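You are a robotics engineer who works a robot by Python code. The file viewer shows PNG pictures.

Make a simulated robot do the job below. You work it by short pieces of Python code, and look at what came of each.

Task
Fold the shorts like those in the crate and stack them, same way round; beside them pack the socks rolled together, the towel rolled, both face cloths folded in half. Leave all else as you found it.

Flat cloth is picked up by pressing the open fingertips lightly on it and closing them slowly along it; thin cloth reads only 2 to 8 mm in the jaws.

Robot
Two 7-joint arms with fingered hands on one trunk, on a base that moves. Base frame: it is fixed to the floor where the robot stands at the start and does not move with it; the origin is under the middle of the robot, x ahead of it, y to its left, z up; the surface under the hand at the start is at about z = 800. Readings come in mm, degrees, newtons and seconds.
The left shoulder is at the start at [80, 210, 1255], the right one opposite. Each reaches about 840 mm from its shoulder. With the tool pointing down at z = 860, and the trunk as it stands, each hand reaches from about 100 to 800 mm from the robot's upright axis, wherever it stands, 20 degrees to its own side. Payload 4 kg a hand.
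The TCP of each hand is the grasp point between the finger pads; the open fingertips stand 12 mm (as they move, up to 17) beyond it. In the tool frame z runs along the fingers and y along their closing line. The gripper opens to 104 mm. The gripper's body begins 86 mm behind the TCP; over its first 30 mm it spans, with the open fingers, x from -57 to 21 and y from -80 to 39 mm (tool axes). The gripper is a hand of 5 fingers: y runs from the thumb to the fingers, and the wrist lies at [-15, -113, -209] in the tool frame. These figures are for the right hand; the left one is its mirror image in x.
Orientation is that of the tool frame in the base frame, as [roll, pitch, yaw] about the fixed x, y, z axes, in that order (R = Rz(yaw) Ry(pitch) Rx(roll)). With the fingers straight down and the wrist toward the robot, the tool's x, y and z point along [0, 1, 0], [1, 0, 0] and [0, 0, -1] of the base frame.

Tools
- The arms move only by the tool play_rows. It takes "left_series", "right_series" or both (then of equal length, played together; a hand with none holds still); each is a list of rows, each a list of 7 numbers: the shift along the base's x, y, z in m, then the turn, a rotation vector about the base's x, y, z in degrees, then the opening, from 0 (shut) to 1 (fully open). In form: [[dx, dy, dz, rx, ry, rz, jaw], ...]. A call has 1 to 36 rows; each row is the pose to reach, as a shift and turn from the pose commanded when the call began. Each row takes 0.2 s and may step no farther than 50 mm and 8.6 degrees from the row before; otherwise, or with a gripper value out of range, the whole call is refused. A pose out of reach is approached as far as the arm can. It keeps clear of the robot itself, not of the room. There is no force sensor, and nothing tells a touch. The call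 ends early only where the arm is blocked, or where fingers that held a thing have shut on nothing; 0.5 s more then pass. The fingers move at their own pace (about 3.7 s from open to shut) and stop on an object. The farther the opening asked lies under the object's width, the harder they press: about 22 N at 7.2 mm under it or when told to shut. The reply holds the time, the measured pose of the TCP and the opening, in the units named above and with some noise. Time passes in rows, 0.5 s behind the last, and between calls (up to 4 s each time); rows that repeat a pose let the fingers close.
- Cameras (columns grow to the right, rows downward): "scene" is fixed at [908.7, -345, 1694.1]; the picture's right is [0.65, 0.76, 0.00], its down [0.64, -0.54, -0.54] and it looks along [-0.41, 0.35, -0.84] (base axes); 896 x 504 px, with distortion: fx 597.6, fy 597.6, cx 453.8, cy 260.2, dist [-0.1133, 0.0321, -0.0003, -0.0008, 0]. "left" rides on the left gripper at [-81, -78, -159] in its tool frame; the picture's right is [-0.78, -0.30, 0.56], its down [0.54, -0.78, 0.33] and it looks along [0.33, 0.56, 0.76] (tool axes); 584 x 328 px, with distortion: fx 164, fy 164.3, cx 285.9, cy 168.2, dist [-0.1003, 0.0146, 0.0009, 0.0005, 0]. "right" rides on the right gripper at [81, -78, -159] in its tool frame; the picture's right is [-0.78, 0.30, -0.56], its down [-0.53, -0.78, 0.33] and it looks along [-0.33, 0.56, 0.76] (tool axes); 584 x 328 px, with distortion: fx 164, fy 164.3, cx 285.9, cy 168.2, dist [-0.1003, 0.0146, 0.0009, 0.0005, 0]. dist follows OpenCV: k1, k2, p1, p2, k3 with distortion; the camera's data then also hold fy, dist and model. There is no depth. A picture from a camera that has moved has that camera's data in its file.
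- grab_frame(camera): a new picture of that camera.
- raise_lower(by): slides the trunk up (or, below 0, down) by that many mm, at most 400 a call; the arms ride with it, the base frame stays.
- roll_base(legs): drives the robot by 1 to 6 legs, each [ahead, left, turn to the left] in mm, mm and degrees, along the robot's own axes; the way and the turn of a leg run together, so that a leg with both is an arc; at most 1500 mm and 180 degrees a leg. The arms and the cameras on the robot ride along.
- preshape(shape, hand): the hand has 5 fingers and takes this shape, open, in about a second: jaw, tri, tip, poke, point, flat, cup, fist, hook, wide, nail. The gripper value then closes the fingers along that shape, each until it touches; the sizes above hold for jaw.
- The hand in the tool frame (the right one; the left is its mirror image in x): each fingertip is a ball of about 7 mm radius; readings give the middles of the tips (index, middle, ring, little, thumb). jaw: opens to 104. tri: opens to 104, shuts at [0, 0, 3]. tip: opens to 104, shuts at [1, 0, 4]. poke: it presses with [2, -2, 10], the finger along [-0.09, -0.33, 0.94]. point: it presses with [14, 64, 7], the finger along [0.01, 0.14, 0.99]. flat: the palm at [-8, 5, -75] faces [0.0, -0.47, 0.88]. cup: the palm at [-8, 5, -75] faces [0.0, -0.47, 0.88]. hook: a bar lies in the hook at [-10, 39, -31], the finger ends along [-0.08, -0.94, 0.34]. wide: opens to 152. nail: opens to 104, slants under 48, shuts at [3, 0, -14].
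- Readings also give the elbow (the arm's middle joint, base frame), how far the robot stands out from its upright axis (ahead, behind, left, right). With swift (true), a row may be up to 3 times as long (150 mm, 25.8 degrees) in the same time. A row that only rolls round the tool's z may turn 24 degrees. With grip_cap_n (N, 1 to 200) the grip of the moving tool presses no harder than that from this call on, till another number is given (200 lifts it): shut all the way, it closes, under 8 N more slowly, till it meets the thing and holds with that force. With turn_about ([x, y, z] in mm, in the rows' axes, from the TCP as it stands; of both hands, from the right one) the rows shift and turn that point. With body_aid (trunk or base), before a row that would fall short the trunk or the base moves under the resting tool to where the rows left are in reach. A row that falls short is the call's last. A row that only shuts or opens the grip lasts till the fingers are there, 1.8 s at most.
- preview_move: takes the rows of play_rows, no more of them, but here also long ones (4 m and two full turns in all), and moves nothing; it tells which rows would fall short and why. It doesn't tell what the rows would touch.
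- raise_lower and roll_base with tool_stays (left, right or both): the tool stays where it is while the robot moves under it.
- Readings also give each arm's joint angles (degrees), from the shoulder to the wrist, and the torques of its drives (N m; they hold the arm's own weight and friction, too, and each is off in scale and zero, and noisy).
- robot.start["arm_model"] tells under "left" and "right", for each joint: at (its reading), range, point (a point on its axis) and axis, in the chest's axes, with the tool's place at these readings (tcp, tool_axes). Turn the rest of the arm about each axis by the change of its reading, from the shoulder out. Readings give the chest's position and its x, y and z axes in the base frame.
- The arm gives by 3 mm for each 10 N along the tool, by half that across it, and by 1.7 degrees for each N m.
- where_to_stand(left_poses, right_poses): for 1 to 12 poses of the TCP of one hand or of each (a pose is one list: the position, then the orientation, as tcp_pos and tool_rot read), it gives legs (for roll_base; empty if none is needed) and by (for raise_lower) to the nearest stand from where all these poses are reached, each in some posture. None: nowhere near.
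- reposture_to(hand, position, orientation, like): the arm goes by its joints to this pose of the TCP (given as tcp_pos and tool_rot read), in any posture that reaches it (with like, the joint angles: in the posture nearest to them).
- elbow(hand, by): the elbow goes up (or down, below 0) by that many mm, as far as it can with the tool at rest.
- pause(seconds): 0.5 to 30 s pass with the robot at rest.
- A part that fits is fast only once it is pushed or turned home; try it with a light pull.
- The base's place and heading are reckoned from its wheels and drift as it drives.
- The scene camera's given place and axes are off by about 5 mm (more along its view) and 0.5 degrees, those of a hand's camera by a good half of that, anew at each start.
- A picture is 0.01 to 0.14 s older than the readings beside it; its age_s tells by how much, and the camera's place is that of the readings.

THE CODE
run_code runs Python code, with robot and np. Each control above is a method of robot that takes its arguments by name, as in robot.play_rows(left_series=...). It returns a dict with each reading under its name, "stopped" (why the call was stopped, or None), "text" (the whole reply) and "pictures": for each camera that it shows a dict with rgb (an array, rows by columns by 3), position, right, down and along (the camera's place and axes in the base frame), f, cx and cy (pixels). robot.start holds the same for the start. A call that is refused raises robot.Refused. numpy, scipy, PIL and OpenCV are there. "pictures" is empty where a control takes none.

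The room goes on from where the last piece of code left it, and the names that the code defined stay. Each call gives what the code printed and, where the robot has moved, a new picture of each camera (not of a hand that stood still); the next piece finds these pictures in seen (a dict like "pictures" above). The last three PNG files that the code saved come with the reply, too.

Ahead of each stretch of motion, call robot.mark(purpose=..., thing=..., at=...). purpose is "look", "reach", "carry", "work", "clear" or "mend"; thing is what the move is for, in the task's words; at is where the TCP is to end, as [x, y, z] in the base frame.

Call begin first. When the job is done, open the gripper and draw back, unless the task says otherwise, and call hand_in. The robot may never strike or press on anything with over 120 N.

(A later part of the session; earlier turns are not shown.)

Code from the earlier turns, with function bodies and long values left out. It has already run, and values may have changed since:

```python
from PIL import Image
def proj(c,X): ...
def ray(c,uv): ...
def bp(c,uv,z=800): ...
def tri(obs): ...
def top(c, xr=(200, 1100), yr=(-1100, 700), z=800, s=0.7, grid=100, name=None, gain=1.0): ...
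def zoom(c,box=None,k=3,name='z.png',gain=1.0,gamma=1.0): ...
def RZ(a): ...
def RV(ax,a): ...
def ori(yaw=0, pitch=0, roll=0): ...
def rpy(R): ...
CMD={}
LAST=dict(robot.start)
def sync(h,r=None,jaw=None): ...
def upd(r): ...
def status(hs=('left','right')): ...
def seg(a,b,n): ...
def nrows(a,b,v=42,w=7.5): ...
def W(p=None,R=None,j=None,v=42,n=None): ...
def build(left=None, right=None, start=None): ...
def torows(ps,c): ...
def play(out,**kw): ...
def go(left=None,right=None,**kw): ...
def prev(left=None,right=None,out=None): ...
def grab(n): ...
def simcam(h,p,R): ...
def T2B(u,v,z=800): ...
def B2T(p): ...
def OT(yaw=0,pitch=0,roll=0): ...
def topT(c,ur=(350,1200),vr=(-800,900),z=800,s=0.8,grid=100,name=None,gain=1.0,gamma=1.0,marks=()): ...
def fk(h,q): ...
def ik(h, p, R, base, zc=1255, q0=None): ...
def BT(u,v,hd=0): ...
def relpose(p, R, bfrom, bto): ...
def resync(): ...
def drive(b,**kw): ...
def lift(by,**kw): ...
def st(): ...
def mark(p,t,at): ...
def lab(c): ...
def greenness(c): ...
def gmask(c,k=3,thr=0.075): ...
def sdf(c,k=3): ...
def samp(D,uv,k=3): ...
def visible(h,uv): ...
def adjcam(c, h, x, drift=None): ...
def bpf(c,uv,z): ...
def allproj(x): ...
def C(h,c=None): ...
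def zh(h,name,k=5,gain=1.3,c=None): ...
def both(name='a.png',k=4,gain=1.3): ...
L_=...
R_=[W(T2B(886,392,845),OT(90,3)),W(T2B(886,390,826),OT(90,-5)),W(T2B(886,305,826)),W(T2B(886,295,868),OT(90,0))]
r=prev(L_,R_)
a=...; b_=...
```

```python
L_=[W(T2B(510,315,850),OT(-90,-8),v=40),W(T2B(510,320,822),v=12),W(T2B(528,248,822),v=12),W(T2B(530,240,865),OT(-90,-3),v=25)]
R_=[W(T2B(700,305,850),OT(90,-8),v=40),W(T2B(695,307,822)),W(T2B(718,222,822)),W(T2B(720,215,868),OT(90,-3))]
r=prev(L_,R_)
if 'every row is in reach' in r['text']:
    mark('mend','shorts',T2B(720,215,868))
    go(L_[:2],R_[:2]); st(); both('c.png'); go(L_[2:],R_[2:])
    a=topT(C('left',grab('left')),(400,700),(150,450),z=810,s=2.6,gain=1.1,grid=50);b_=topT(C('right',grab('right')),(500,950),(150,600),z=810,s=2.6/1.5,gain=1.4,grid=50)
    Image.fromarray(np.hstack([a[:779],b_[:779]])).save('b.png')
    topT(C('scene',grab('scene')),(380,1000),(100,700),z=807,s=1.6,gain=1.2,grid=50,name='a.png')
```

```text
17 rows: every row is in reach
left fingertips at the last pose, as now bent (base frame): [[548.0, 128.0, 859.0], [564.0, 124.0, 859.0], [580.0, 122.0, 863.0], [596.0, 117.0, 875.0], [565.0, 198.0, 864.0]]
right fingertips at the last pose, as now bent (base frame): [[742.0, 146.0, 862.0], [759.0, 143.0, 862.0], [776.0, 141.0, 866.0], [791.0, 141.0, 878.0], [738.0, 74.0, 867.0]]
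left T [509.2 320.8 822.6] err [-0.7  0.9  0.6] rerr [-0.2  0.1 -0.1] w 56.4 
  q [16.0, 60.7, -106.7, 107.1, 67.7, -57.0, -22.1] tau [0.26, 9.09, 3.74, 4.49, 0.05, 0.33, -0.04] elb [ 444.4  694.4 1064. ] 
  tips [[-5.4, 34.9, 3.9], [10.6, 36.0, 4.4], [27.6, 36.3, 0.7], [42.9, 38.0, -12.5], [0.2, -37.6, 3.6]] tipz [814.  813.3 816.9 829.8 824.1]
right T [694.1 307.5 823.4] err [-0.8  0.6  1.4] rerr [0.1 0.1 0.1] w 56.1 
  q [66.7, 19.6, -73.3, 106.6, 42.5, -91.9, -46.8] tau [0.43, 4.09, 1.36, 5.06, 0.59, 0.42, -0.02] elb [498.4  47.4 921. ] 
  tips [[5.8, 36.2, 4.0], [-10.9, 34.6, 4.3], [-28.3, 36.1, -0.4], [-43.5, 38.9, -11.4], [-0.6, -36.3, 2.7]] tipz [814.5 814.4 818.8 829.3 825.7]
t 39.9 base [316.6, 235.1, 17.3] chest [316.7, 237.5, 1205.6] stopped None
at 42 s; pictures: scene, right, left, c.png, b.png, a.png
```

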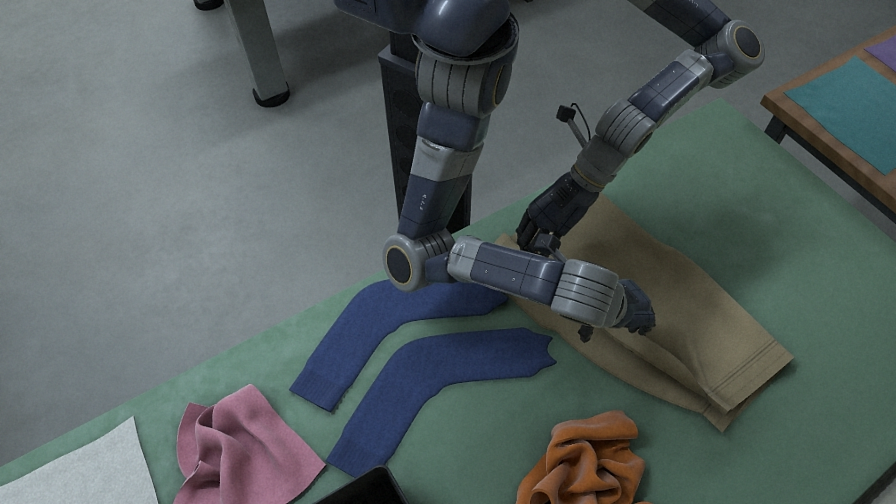

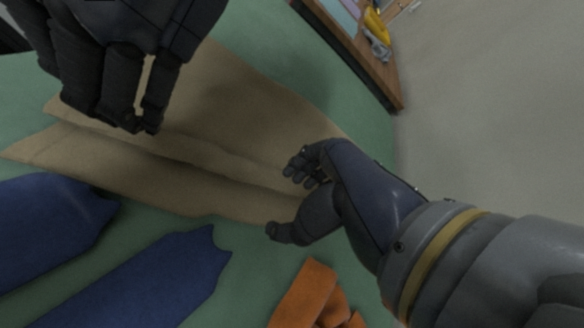

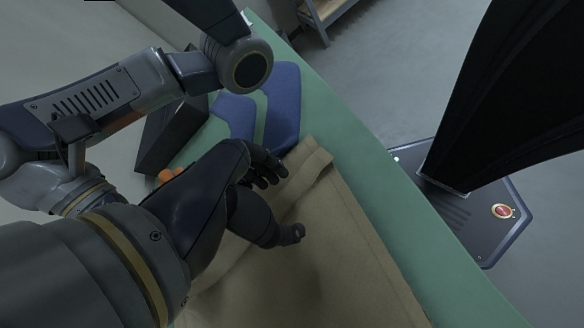

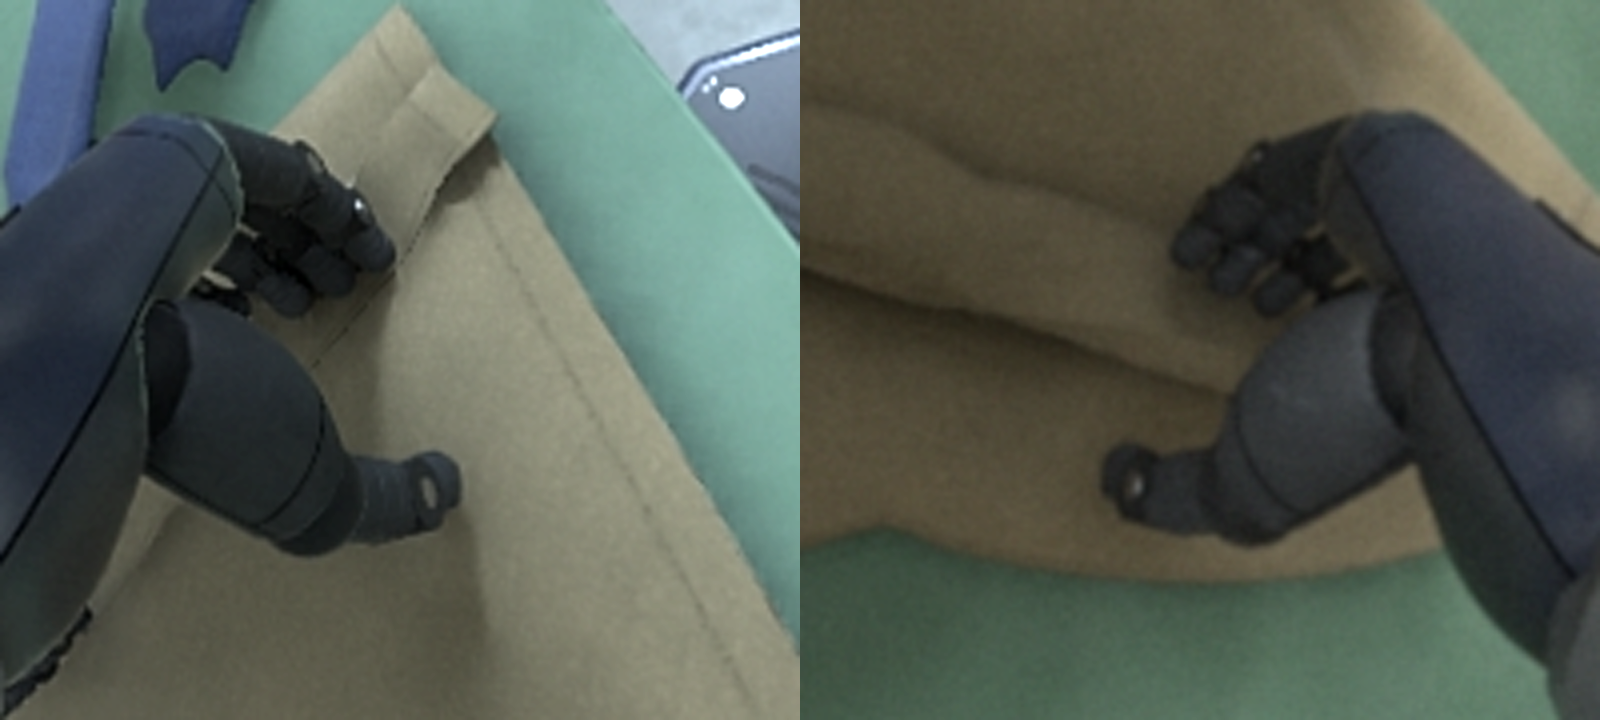

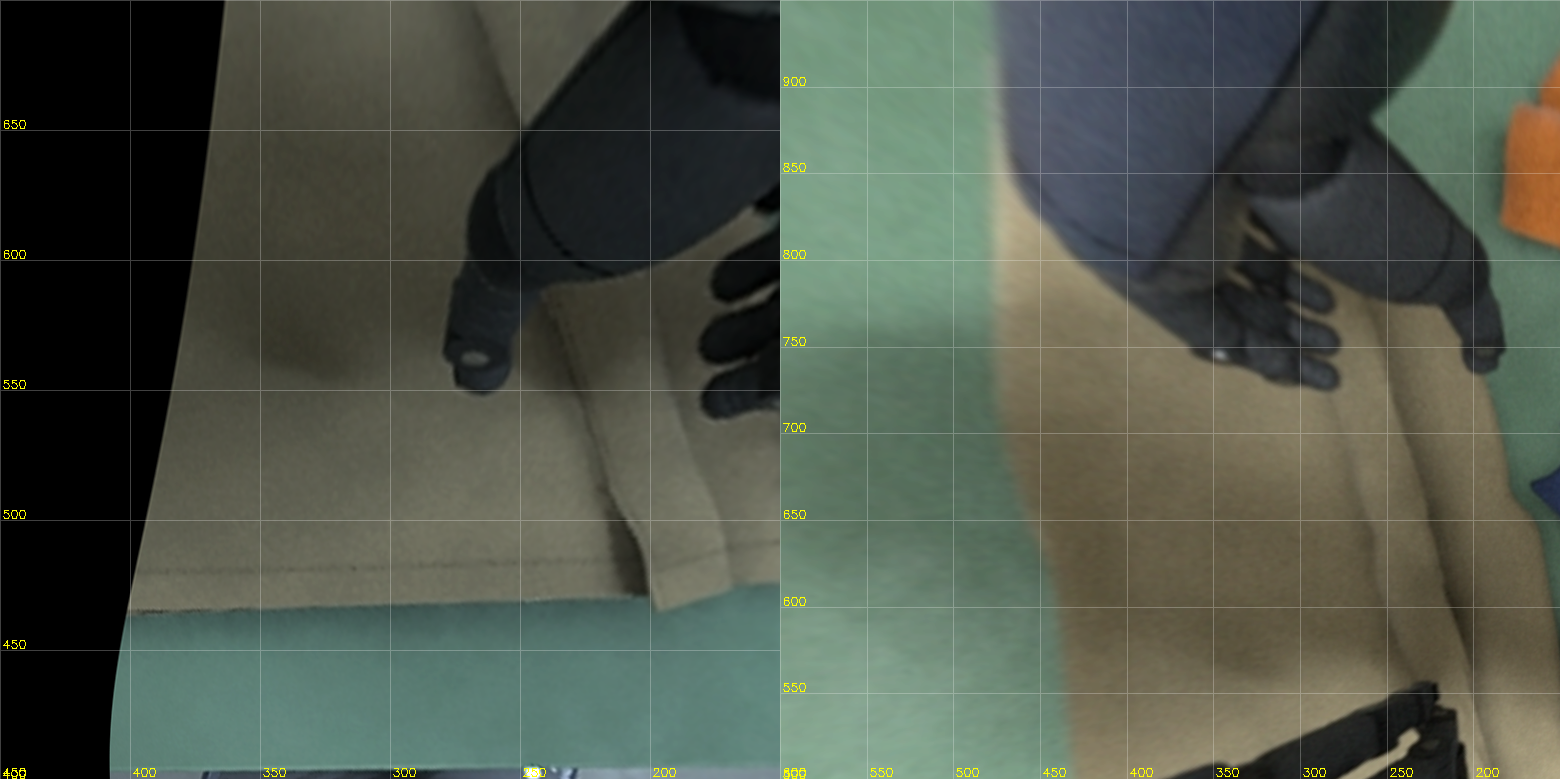

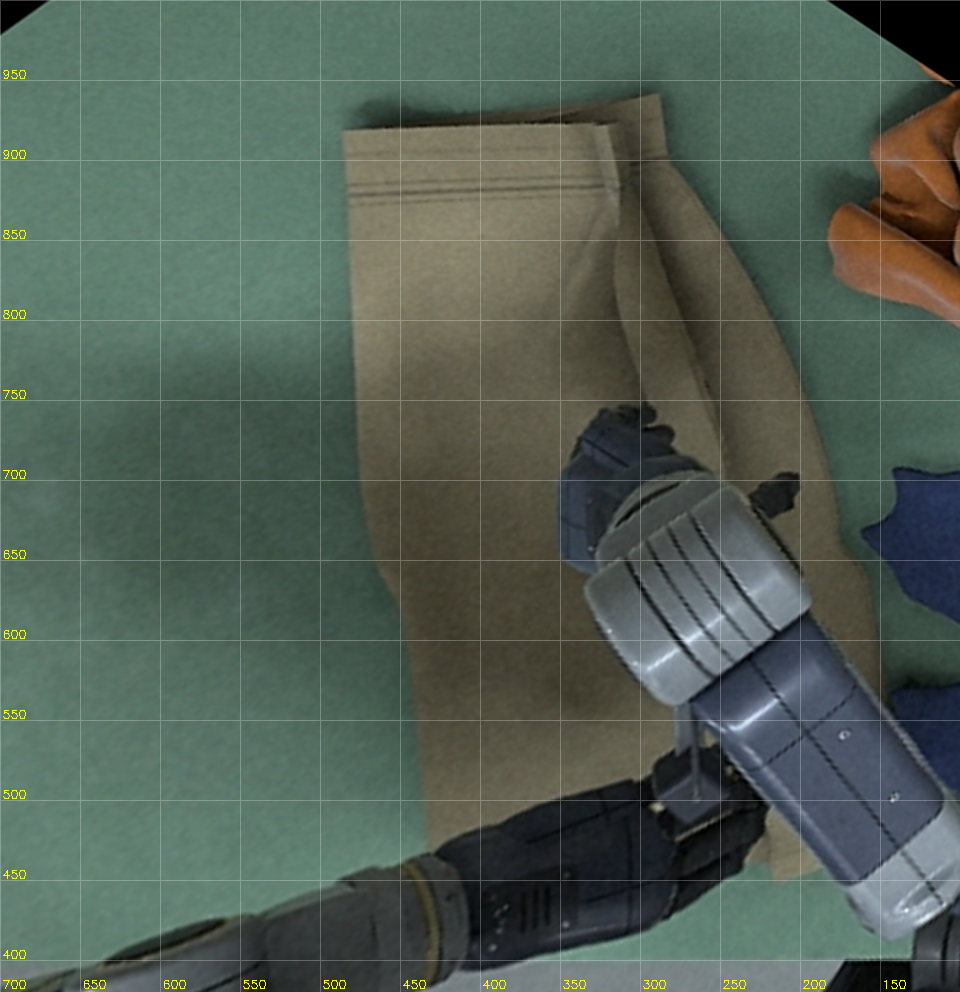

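```python
L_=[W(T2B(640,425,850),OT(-90,0),0.4,v=40),W(T2B(650,425,814.5),OT(-90,1),v=14)]
R_=[W(T2B(700,240,850),OT(90,-8),v=40),W(T2B(698,241,822.5))]
R2=[W(T2B(720,150,822.5),v=11),W(T2B(722,145,865),OT(90,-3),v=25)]
r=prev(L_,R_)
if 'every row is in reach' in r['text']:
    mark('mend','shorts',T2B(722,145,865))
    go(L_,R_); st(); both('c.png'); go(None,R2); st()
    topT(C('right',grab('right')),(450,950),(100,600),z=810,s=2,gain=1.4,grid=50,name='b.png')
    topT(C('scene',grab('scene')),(380,1000),(100,700),z=807,s=1.6,gain=1.2,grid=50,name='a.png')
```

```text
9 rows: every row is in reach
left fingertips at the last pose, as now bent (base frame): [[693.0, 292.0, 811.0], [710.0, 290.0, 811.0], [725.0, 288.0, 815.0], [741.0, 284.0, 828.0], [709.0, 364.0, 811.0]]
right fingertips at the last pose, as now bent (base frame): [[724.0, 174.0, 815.0], [741.0, 171.0, 814.0], [758.0, 170.0, 818.0], [773.0, 171.0, 829.0], [720.0, 102.0, 825.0]]
left T [648.8 426.3 815. ] err [-1.   1.5  0.5] rerr [ 0.2 -0.  -0.2] w 42.6 
  q [22.9, 59.6, -91.4, 77.1, 95.7, -65.3, -69.4] tau [-0.28, 12.7, 4.45, 4.22, 0.45, 0.29, -0.01] elb [ 415.7  711.5 1054. ] 
  tips [[-5.9, 28.4, 3.6], [11.2, 27.6, 4.4], [26.8, 28.7, 0.3], [42.4, 30.0, -12.0], [0.1, -28.2, 2.4]] tipz [811.8 811.  815.1 827.4 812.2]
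right T [697.3 242.5 823.5] err [-0.5  1.6  1. ] rerr [ 0.2 -0.2  0.1] w 56.4 
  q [83.9, 15.2, -74.5, 109.2, 43.1, -99.4, -60.7] tau [0.35, 3.41, 1.15, 5.57, 0.76, 0.3, 0.03] elb [461.3  52.1 914. ] 
  tips [[5.9, 36.3, 2.5], [-11.0, 35.9, 4.1], [-28.3, 36.1, -0.4], [-43.5, 38.9, -11.4], [-0.6, -36.7, 2.6]] tipz [816.1 814.6 819.1 829.7 825.9]
t 44.8 base [316.6, 235.1, 17.3] chest [316.8, 237.6, 1205.2] stopped None
left T [648.8 426.  815.1] err [-1.   1.2  0.6] rerr [ 0.1 -0.  -0.2] w 42.2 
  q [23.0, 59.5, -91.4, 77.1, 95.8, -65.3, -69.5] tau [-0.06, 12.71, 4.77, 3.92, 0.38, 0.28, 0.01] elb [ 415.7  711.5 1054. ] 
  tips [[-6.1, 28.7, 3.3], [11.2, 27.6, 4.4], [26.8, 28.7, 0.3], [42.4, 30.0, -12.0], [0.1, -28.2, 2.4]] tipz [812.3 811.1 815.3 827.6 812.3]
right T [720.8 145.8 866. ] err [-1.1  0.9  1. ] rerr [0.1 0.1 0.1] w 56.8 
  q [90.5, 26.3, -62.0, 105.8, 61.9, -108.2, -69.6] tau [0.99, 5.11, 1.51, 4.28, 0.69, 0.36, -0.02] elb [476.3   4.8 932. ] 
  tips [[5.9, 36.3, 2.5], [-11.0, 35.9, 4.1], [-28.3, 36.1, -0.4], [-43.5, 38.9, -11.4], [0.0, -35.6, 2.7]] tipz [861.7 860.1 864.5 875.3 865.1]
t 47.6 base [316.6, 235.1, 17.3] chest [316.9, 237.4, 1205.2] stopped None
at 48 s; pictures: scene, right, left, c.png, b.png, a.png
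```

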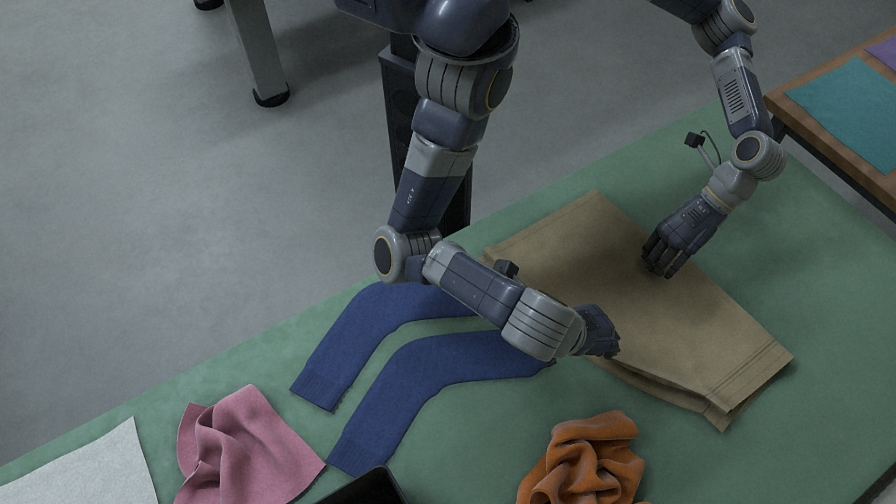

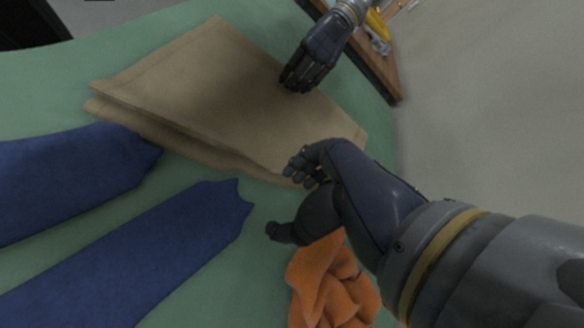

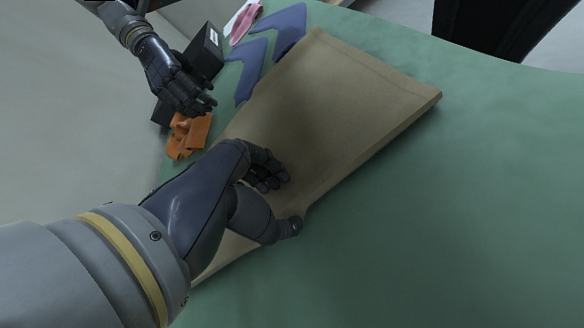

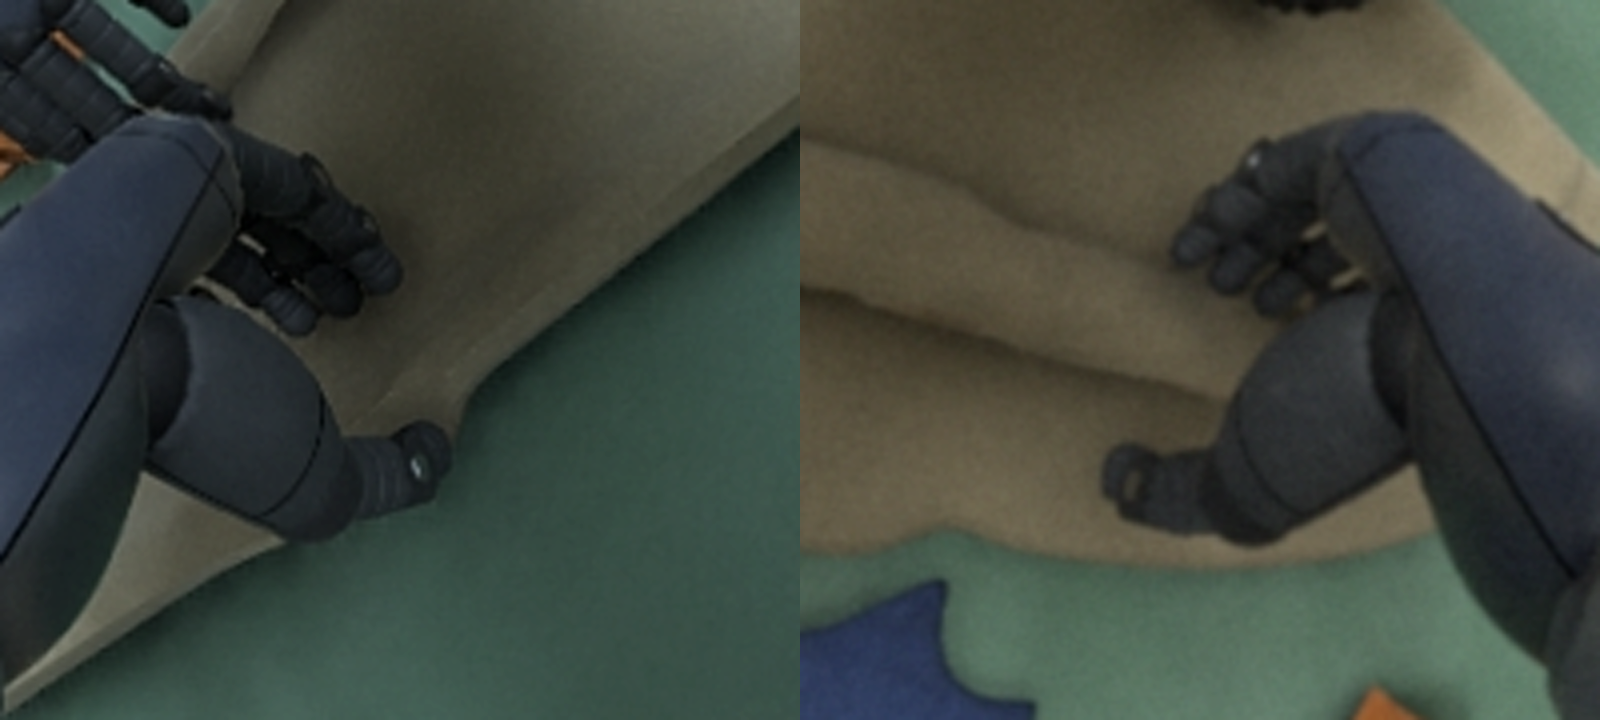

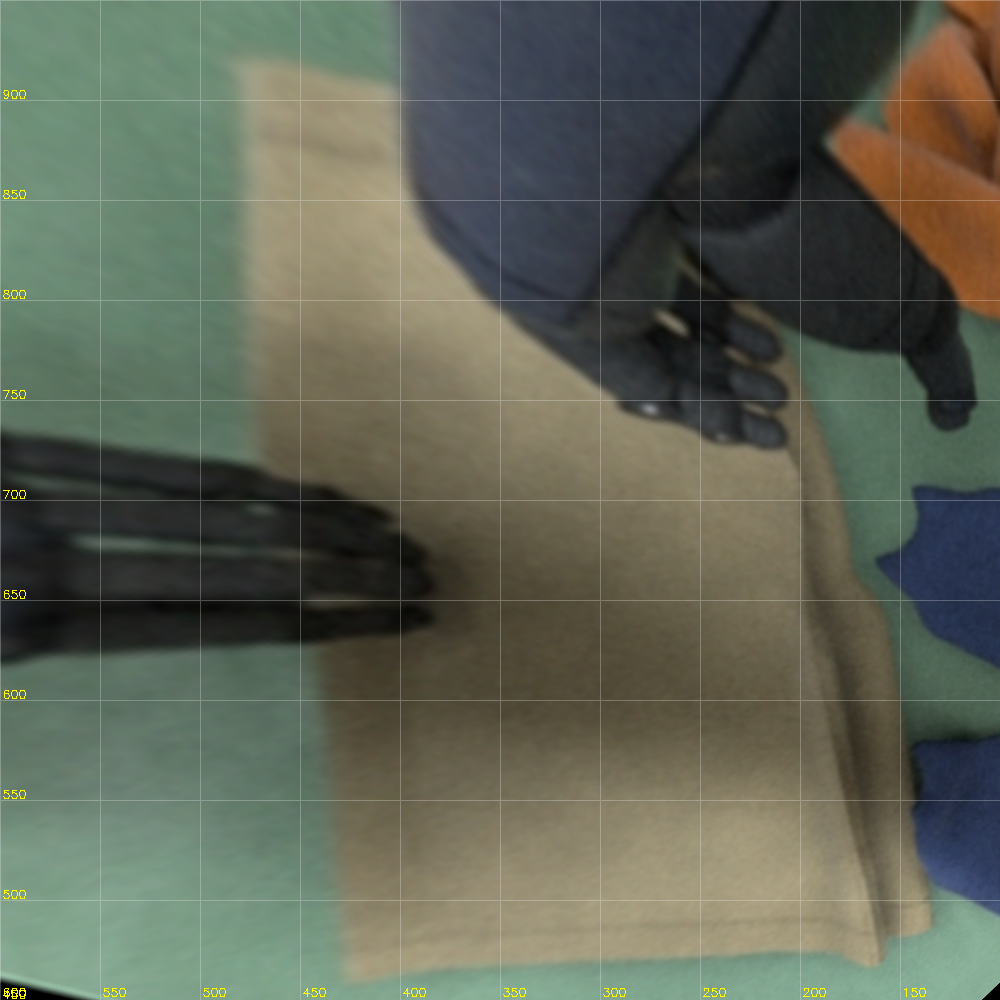

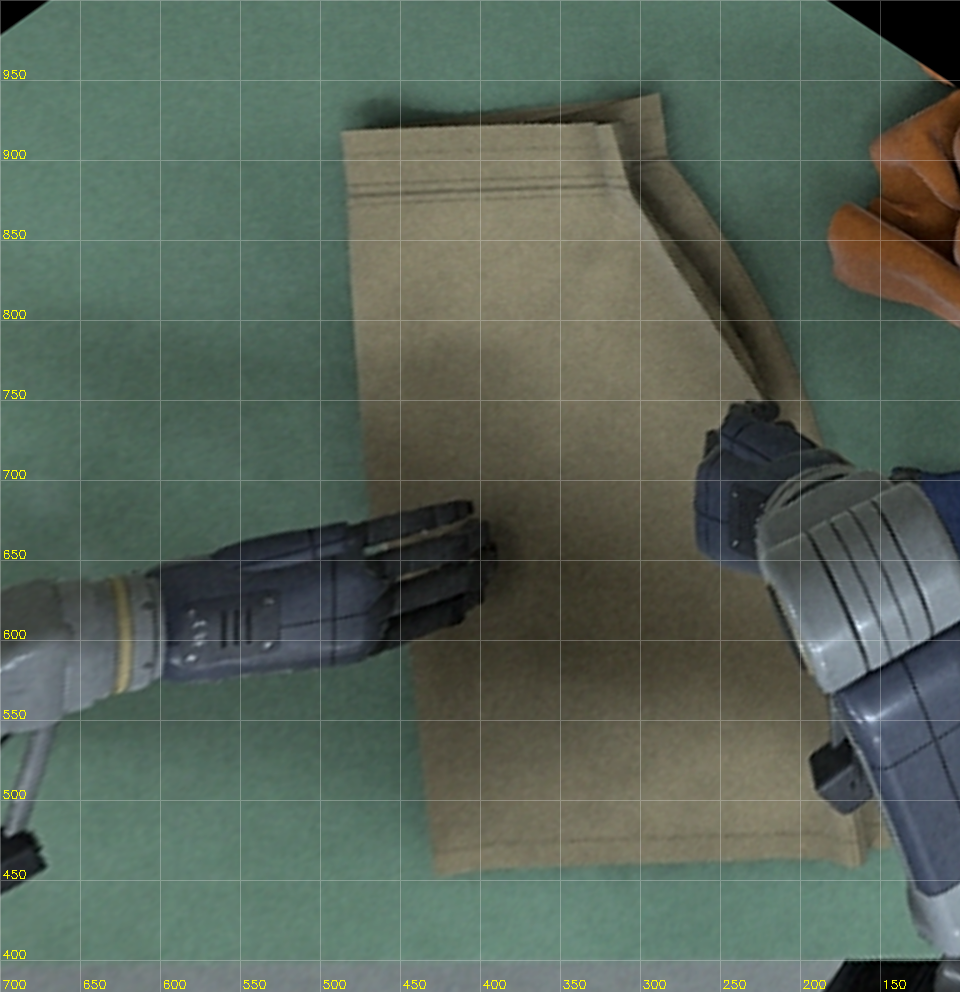

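```python
b=BT(270,300,3); b0=LAST['robot x, y, heading']
RL=OT(4.5-12,1,0); RR=OT(4.5+8,2,9)
print(ik('left',T2B(657,412,815),RL,b,1205),ik('right',T2B(673,222,815),RR,b,1205))
pl,Rl=relpose(T2B(657,412,900),RL,b0,b); pr,Rr=relpose(T2B(673,222,900),RR,b0,b)
L_=[W(CMD['left'][0]+[0,0,45],j=0.45),W(pl,Rl,0.58)]; R_=[W(CMD['right'][0]+[0,20,25],OT(75,0)),W(pr,Rr,0.58)]
r=prev(L_,R_)
if 'every row is in reach' in r['text']:
    mark('reach','shorts',T2B(673,222,816))
    go(L_,R_); drive(b); st()
    a=topT(C('left',grab('left')),(400,1000),(100,600),z=807,s=1.5,gain=1.1,grid=50);b_=topT(C('right',grab('right')),(400,1000),(100,600),z=807,s=1.5,gain=1.4,grid=50)
    Image.fromarray(np.hstack([a,b_])).save('b.png')
    topT(C('scene',grab('scene')),(380,1000),(100,700),z=807,s=1.5,gain=1.2,grid=50,name='a.png')
```

```text
(array([  9.,  -9., -28., 116.,  -9., -70.,   7.]), 0.0, array([271.9, 510.7, 911.4]), array([ 542.9,  442.2, 1022.3])) (array([ 10., -10., -19., 116.,   6., -67.,   1.]), 0.0, array([287.6,  97. , 913.2]), array([ 565.5,  149.5, 1015.2]))
18 rows: every row is in reach
left fingertips at the last pose, as now bent (base frame): [[692.0, 437.0, 898.0], [690.0, 454.0, 897.0], [689.0, 470.0, 901.0], [688.0, 486.0, 913.0], [636.0, 436.0, 897.0]]
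right fingertips at the last pose, as now bent (base frame): [[755.0, 282.0, 900.0], [763.0, 267.0, 896.0], [771.0, 251.0, 897.0], [780.0, 237.0, 907.0], [694.0, 244.0, 896.0]]
base now [311.1, 258.8, -6.1] T [270.5 301. ] 2.2 wanted [310.5 257.9  -5.3] None
left T [658.6 404.6 900. ] err [0. 0. 0.] rerr [0. 0. 0.] w 60.1 
  q [52.4, 45.6, -98.6, 125.8, 16.3, -87.4, 54.6] tau [0.25, 7.68, 3.08, 5.83, -0.75, 0.48, -0.01] elb [451.5 701.5 998. ] 
  tips [[-6.7, 36.9, 3.8], [10.8, 37.1, 4.1], [27.5, 37.0, -0.1], [42.9, 40.4, -12.1], [0.2, -37.7, 3.2]] tipz [896.9 896.5 900.7 912.7 896.1]
right T [670.8 214.6 900.6] err [0. 0. 0.] rerr [0. 0. 0.] w 58.7 
  q [65.5, 3.0, -78.4, 126.2, 7.5, -87.0, 9.3] tau [0.47, 1.59, -0.3, 5.46, 0.03, 0.92, 0.02] elb [342.7  75.3 906. ] 
  tips [[6.3, 37.1, 2.7], [-11.5, 36.7, 4.8], [-28.5, 37.5, -0.3], [-42.6, 39.3, -11.9], [0.2, -38.2, 3.0]] tipz [900.1 895.3 897.7 907.  896.4]
t 53.9 base [311.1, 258.8, -6.1] chest [311.2, 260.0, 1206.0] stopped None
at 54 s; pictures: scene, right, left, b.png, a.png
```

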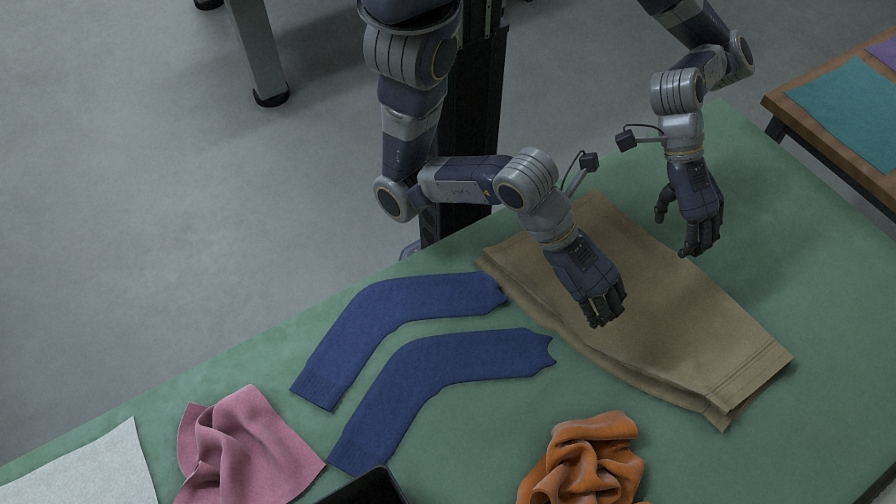

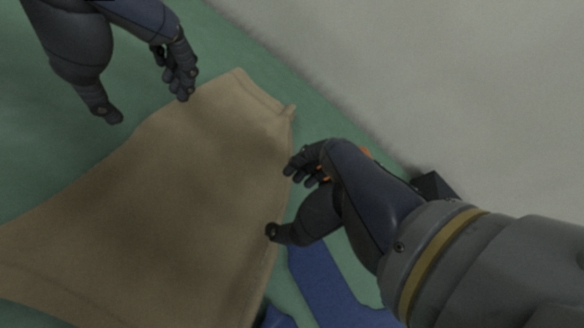

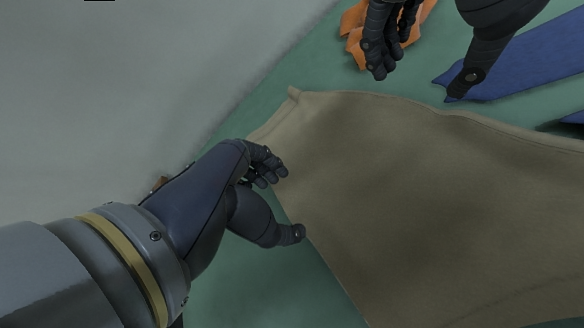

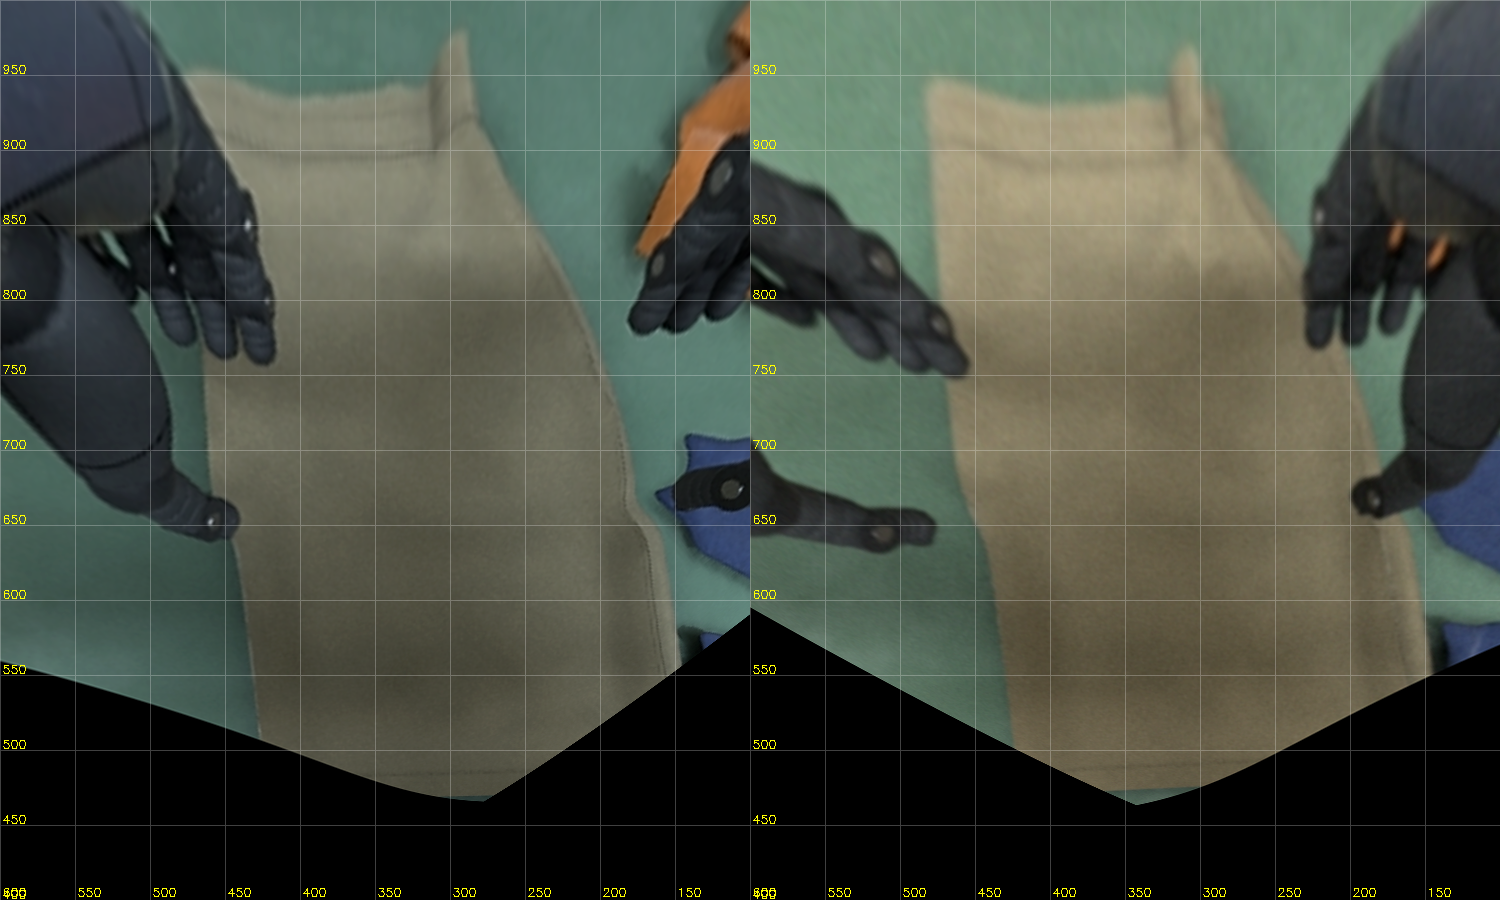

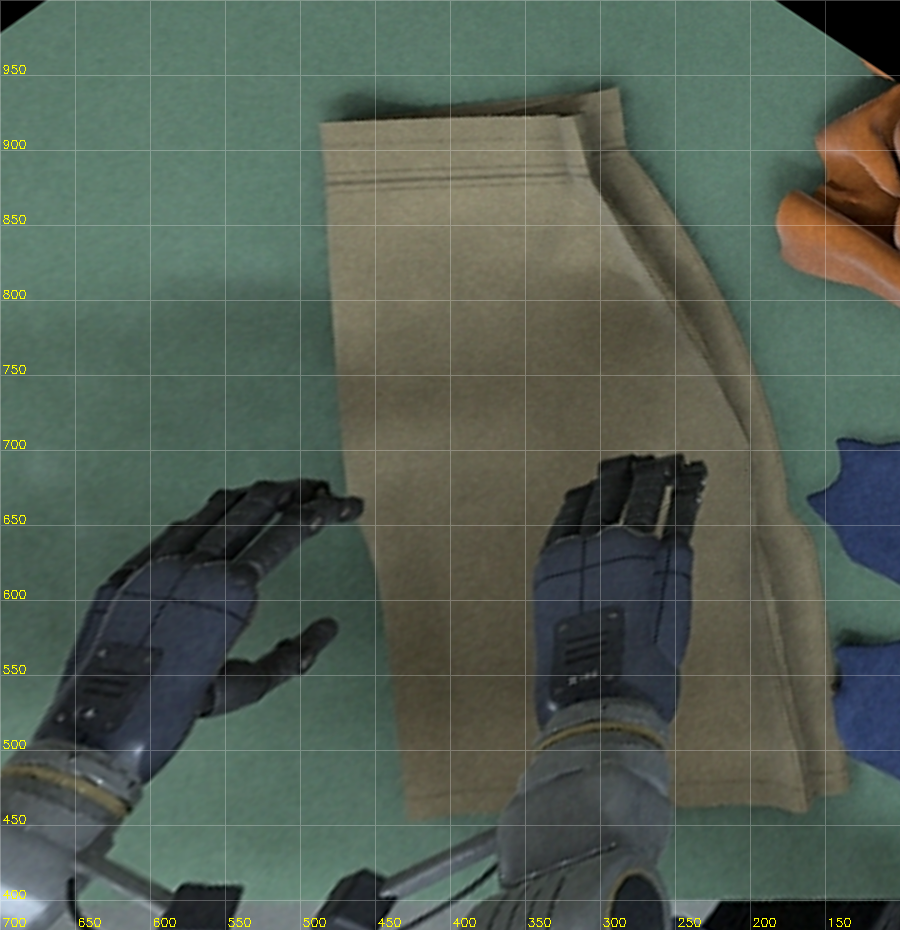

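```python
pl=T2B(662,408,811); pr=T2B(676,222,812)
L_=[W(pl+[0,0,18],RL,v=35),W(pl,v=9),W(j=0.1,n=12),W(j=0,n=4)]; R_=[W(pr+[0,0,18],RR),W(pr),W(j=0.1),W(j=0)]
r=prev(L_,R_)
if 'every row is in reach' in r['text']:
    go(L_,R_); st(); both('a.png')
    mark('work','shorts',pr+[0,0,70])
    go([W(pl+[0,0,70],v=15)],[W(pr+[0,0,70])]); st(); both('b.png'); zoom(grab('scene'),(440,150,840,450),3,'c.png',gain=1.3)
```

```text
21 rows: every row is in reach
left fingertips at the last pose, as now bent (base frame): [[748.0, 293.0, 808.0], [753.0, 309.0, 808.0], [757.0, 325.0, 812.0], [764.0, 339.0, 824.0], [677.0, 319.0, 808.0]]
right fingertips at the last pose, as now bent (base frame): [[738.0, 132.0, 811.0], [739.0, 115.0, 808.0], [741.0, 98.0, 809.0], [744.0, 82.0, 819.0], [663.0, 120.0, 808.0]]
left T [661.3 406.8 814.4] err [-0.9 -1.1  3.4] rerr [-0.5 -0.1 -0.2] w 8.9 
  q [62.2, 41.3, -115.9, 115.5, 5.0, -71.3, 58.2] tau [0.24, 6.86, 1.76, 2.95, -0.23, -0.52, -0.11] elb [414.4 706.2 986. ] 
  tips [[-4.9, 11.8, 4.2], [11.0, 11.0, 2.8], [26.9, 7.7, 0.4], [43.1, 9.1, -11.2], [-1.2, -2.5, 0.1]] tipz [810.5 811.7 813.9 825.4 814.3]
right T [676.  223.3 815.6] err [0.2 1.3 3.6] rerr [ 0.  -0.5  0. ] w 12.2 
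  q [59.4, -20.0, -58.4, 114.7, 2.1, -67.6, -16.2] tau [1.45, -1.05, 0.13, 3.16, -0.84, -0.19, -0.17] elb [280.9 180.4 928. ] 
  tips [[6.6, 11.6, 2.7], [-10.9, 13.2, 3.0], [-26.7, 13.2, -0.6], [-41.4, 11.2, -11.8], [2.0, -4.6, 0.4]] tipz [814.5 811.5 812.6 821.2 815.3]
t 61.4 base [311.0, 258.7, -6.1] chest [309.5, 260.5, 1205.8] stopped None
left T [661.4 408.5 881.5] err [-0.6  0.6  0.5] rerr [-0.1  0.2 -0.1] w 3.6 
  q [55.2, 44.1, -102.4, 123.7, 13.6, -84.3, 54.8] tau [0.16, 8.04, 3.28, 5.62, -0.8, 0.39, -0.02] elb [440.1 702.9 994. ] 
  tips [[-7.9, 11.0, 4.9], [11.1, 10.5, 3.6], [26.7, 4.7, -0.3], [42.9, 5.9, -11.7], [-3.2, -3.6, 1.0]] tipz [876.8 878.  881.8 893.1 880.5]
right T [675.6 222.9 882.2] err [-0.3  0.9  0.2] rerr [-0.1  0.1 -0.1] w 9.9 
  q [68.1, -4.9, -78.3, 123.1, 3.6, -83.1, 1.7] tau [1.33, 0.56, -0.28, 5.69, 0.13, 1.07, -0.08] elb [324.9 114.1 907. ] 
  tips [[4.7, 12.6, 4.3], [-10.7, 13.9, 4.2], [-27.6, 10.8, -1.4], [-42.3, 9.2, -11.7], [2.0, -4.6, 0.4]] tipz [879.1 876.9 879.7 887.5 882. ]
t 63.0 base [311.0, 258.7, -6.1] chest [311.1, 260.3, 1205.9] stopped None
at 63 s; pictures: scene, right, left, a.png, b.png, c.png
```

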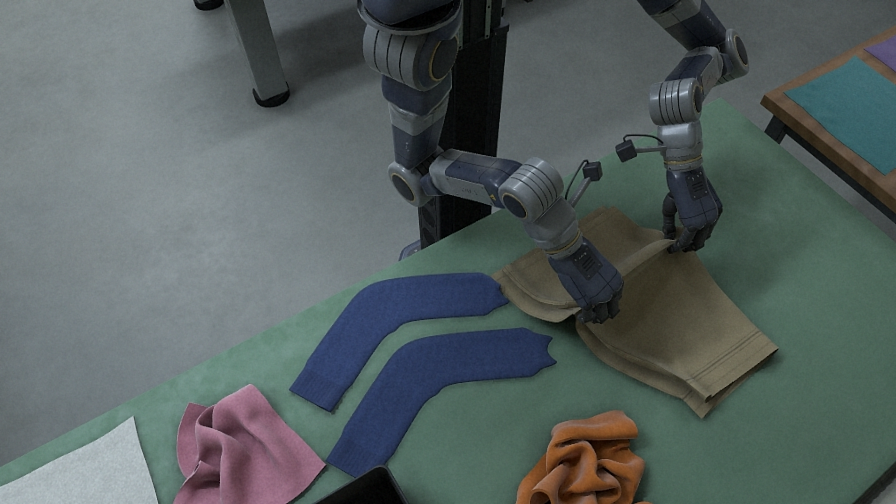

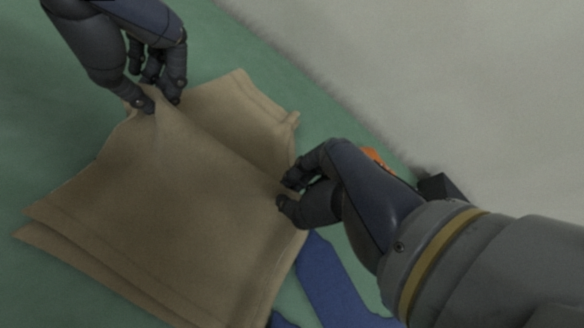

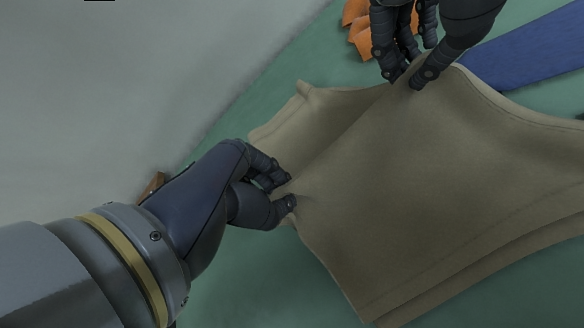

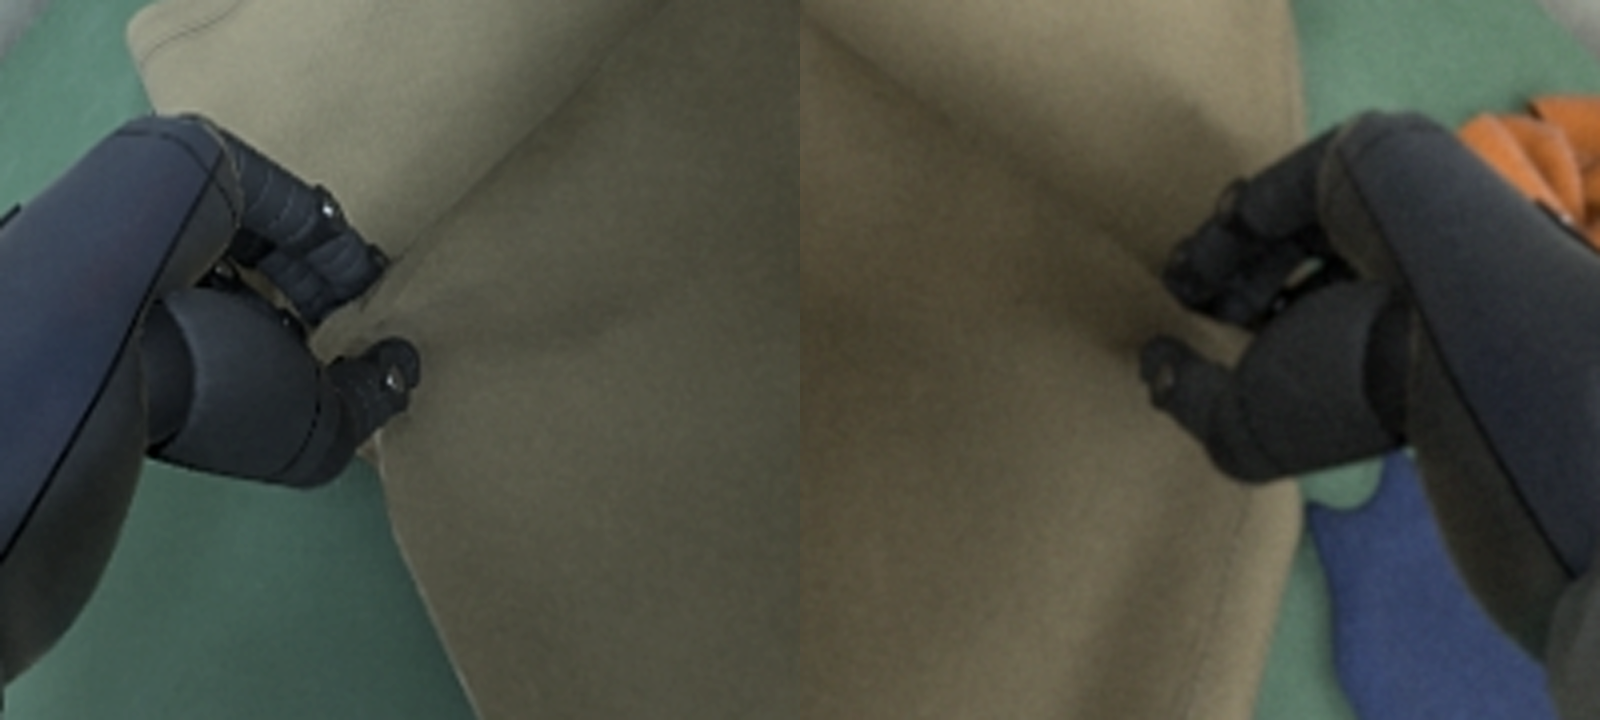

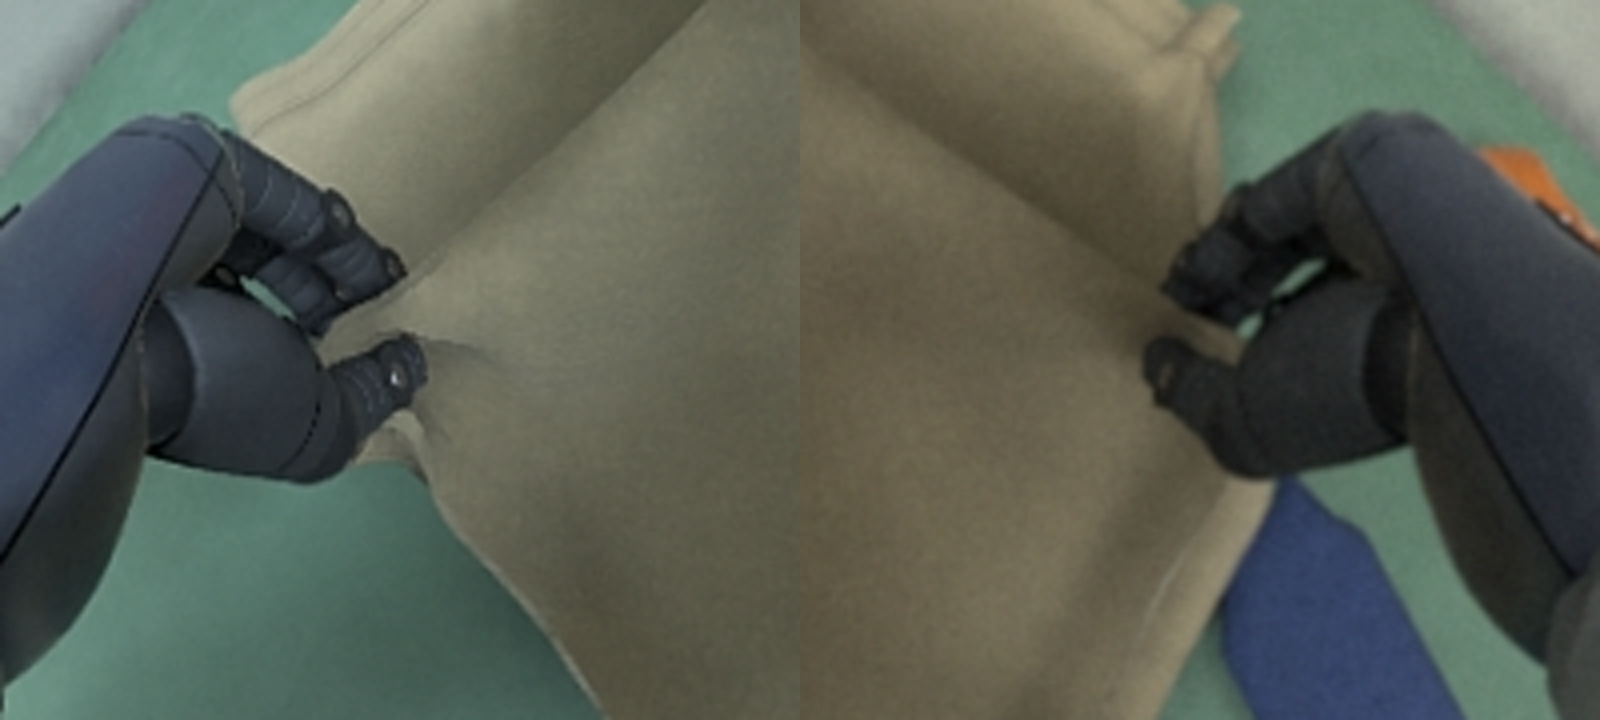

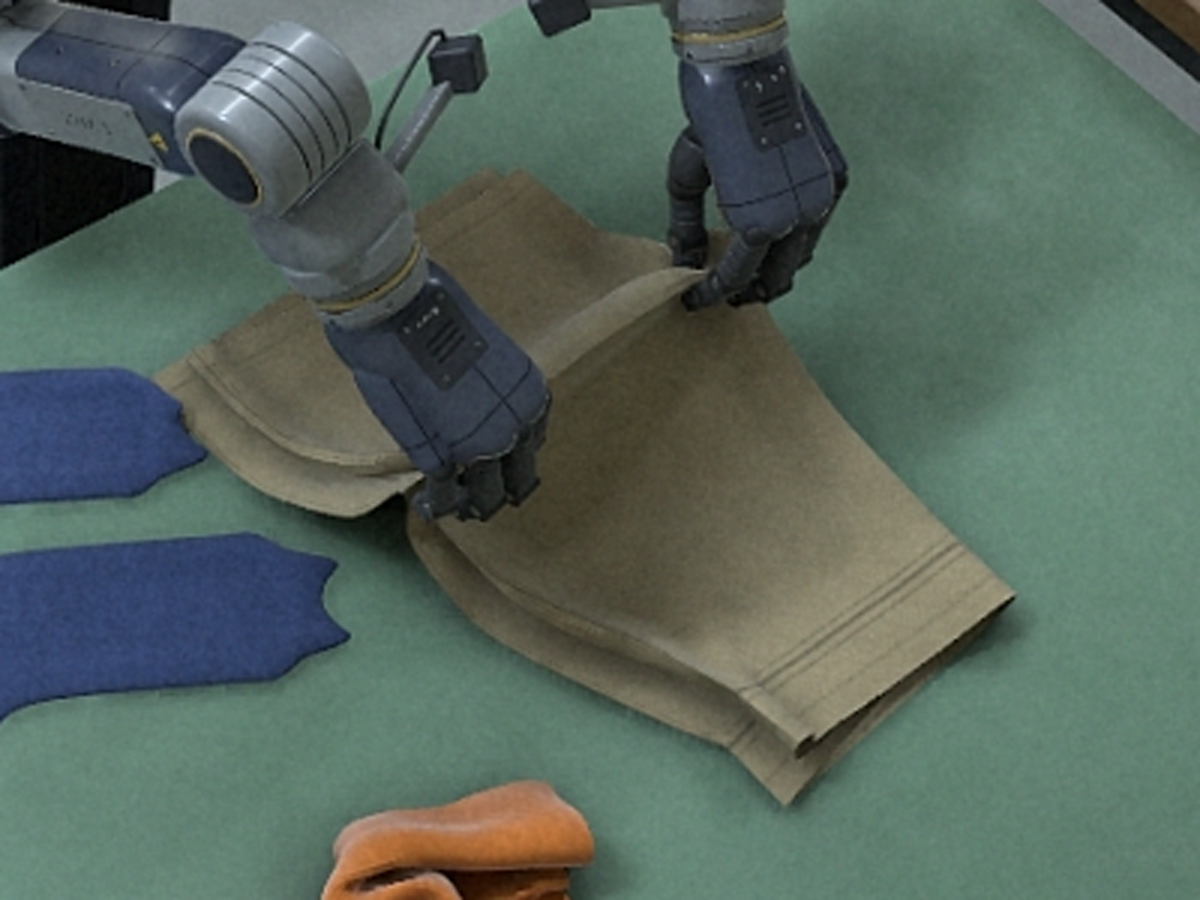

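```python
mark('carry','shorts',T2B(1030,-430,1090))
lift(210); st()
print(ik('left',T2B(750,400,1190),OT(-8,15),LAST['robot x, y, heading'],1415,LAST['left_joint angles']))
both('b.png'); zoom(grab('scene'),(440,50,896,450),3,'c.png',gain=1.3)
```

```text
left T [ 662.5  408.  1090.2] err [0. 0. 0.] rerr [0. 0. 0.] w 3.0 
  q [55.2, 44.1, -102.5, 123.6, 13.6, -84.1, 54.8] tau [-0.43, 8.24, 4.01, 6.69, -0.84, 0.3, 0.0] elb [ 440.1  702.9 1203. ] 
  tips [[-7.9, 11.0, 4.9], [12.4, 7.8, 4.7], [27.2, 2.8, -0.4], [42.6, 5.2, -12.0], [-3.2, -3.6, 1.0]] tipz [1085.5 1085.6 1090.5 1102.1 1089.2]
right T [ 676.9  222.2 1091.5] err [0. 0. 0.] rerr [0. 0. 0.] w 8.6 
  q [69.4, -5.2, -79.3, 123.0, 3.6, -83.1, 1.3] tau [1.19, 0.36, -0.96, 6.44, 0.2, 0.96, 0.01] elb [ 325.8  115.2 1117. ] 
  tips [[7.3, 11.8, 4.1], [-10.7, 13.3, 4.1], [-27.0, 8.5, -0.7], [-42.3, 9.2, -11.7], [2.3, -3.8, 1.0]] tipz [1088.9 1086.2 1088.3 1096.8 1090.8]
t 66.3 base [311.0, 258.7, -6.1] chest [312.0, 259.7, 1415.8] stopped None
(array([ 43.,  63., -88., 120.,  22., -79.,  62.]), 0.0, array([ 516.7,  717.4, 1280.6]), array([ 589.9,  437.7, 1362.8]))
at 68 s; pictures: scene, right, left, b.png, c.png
```

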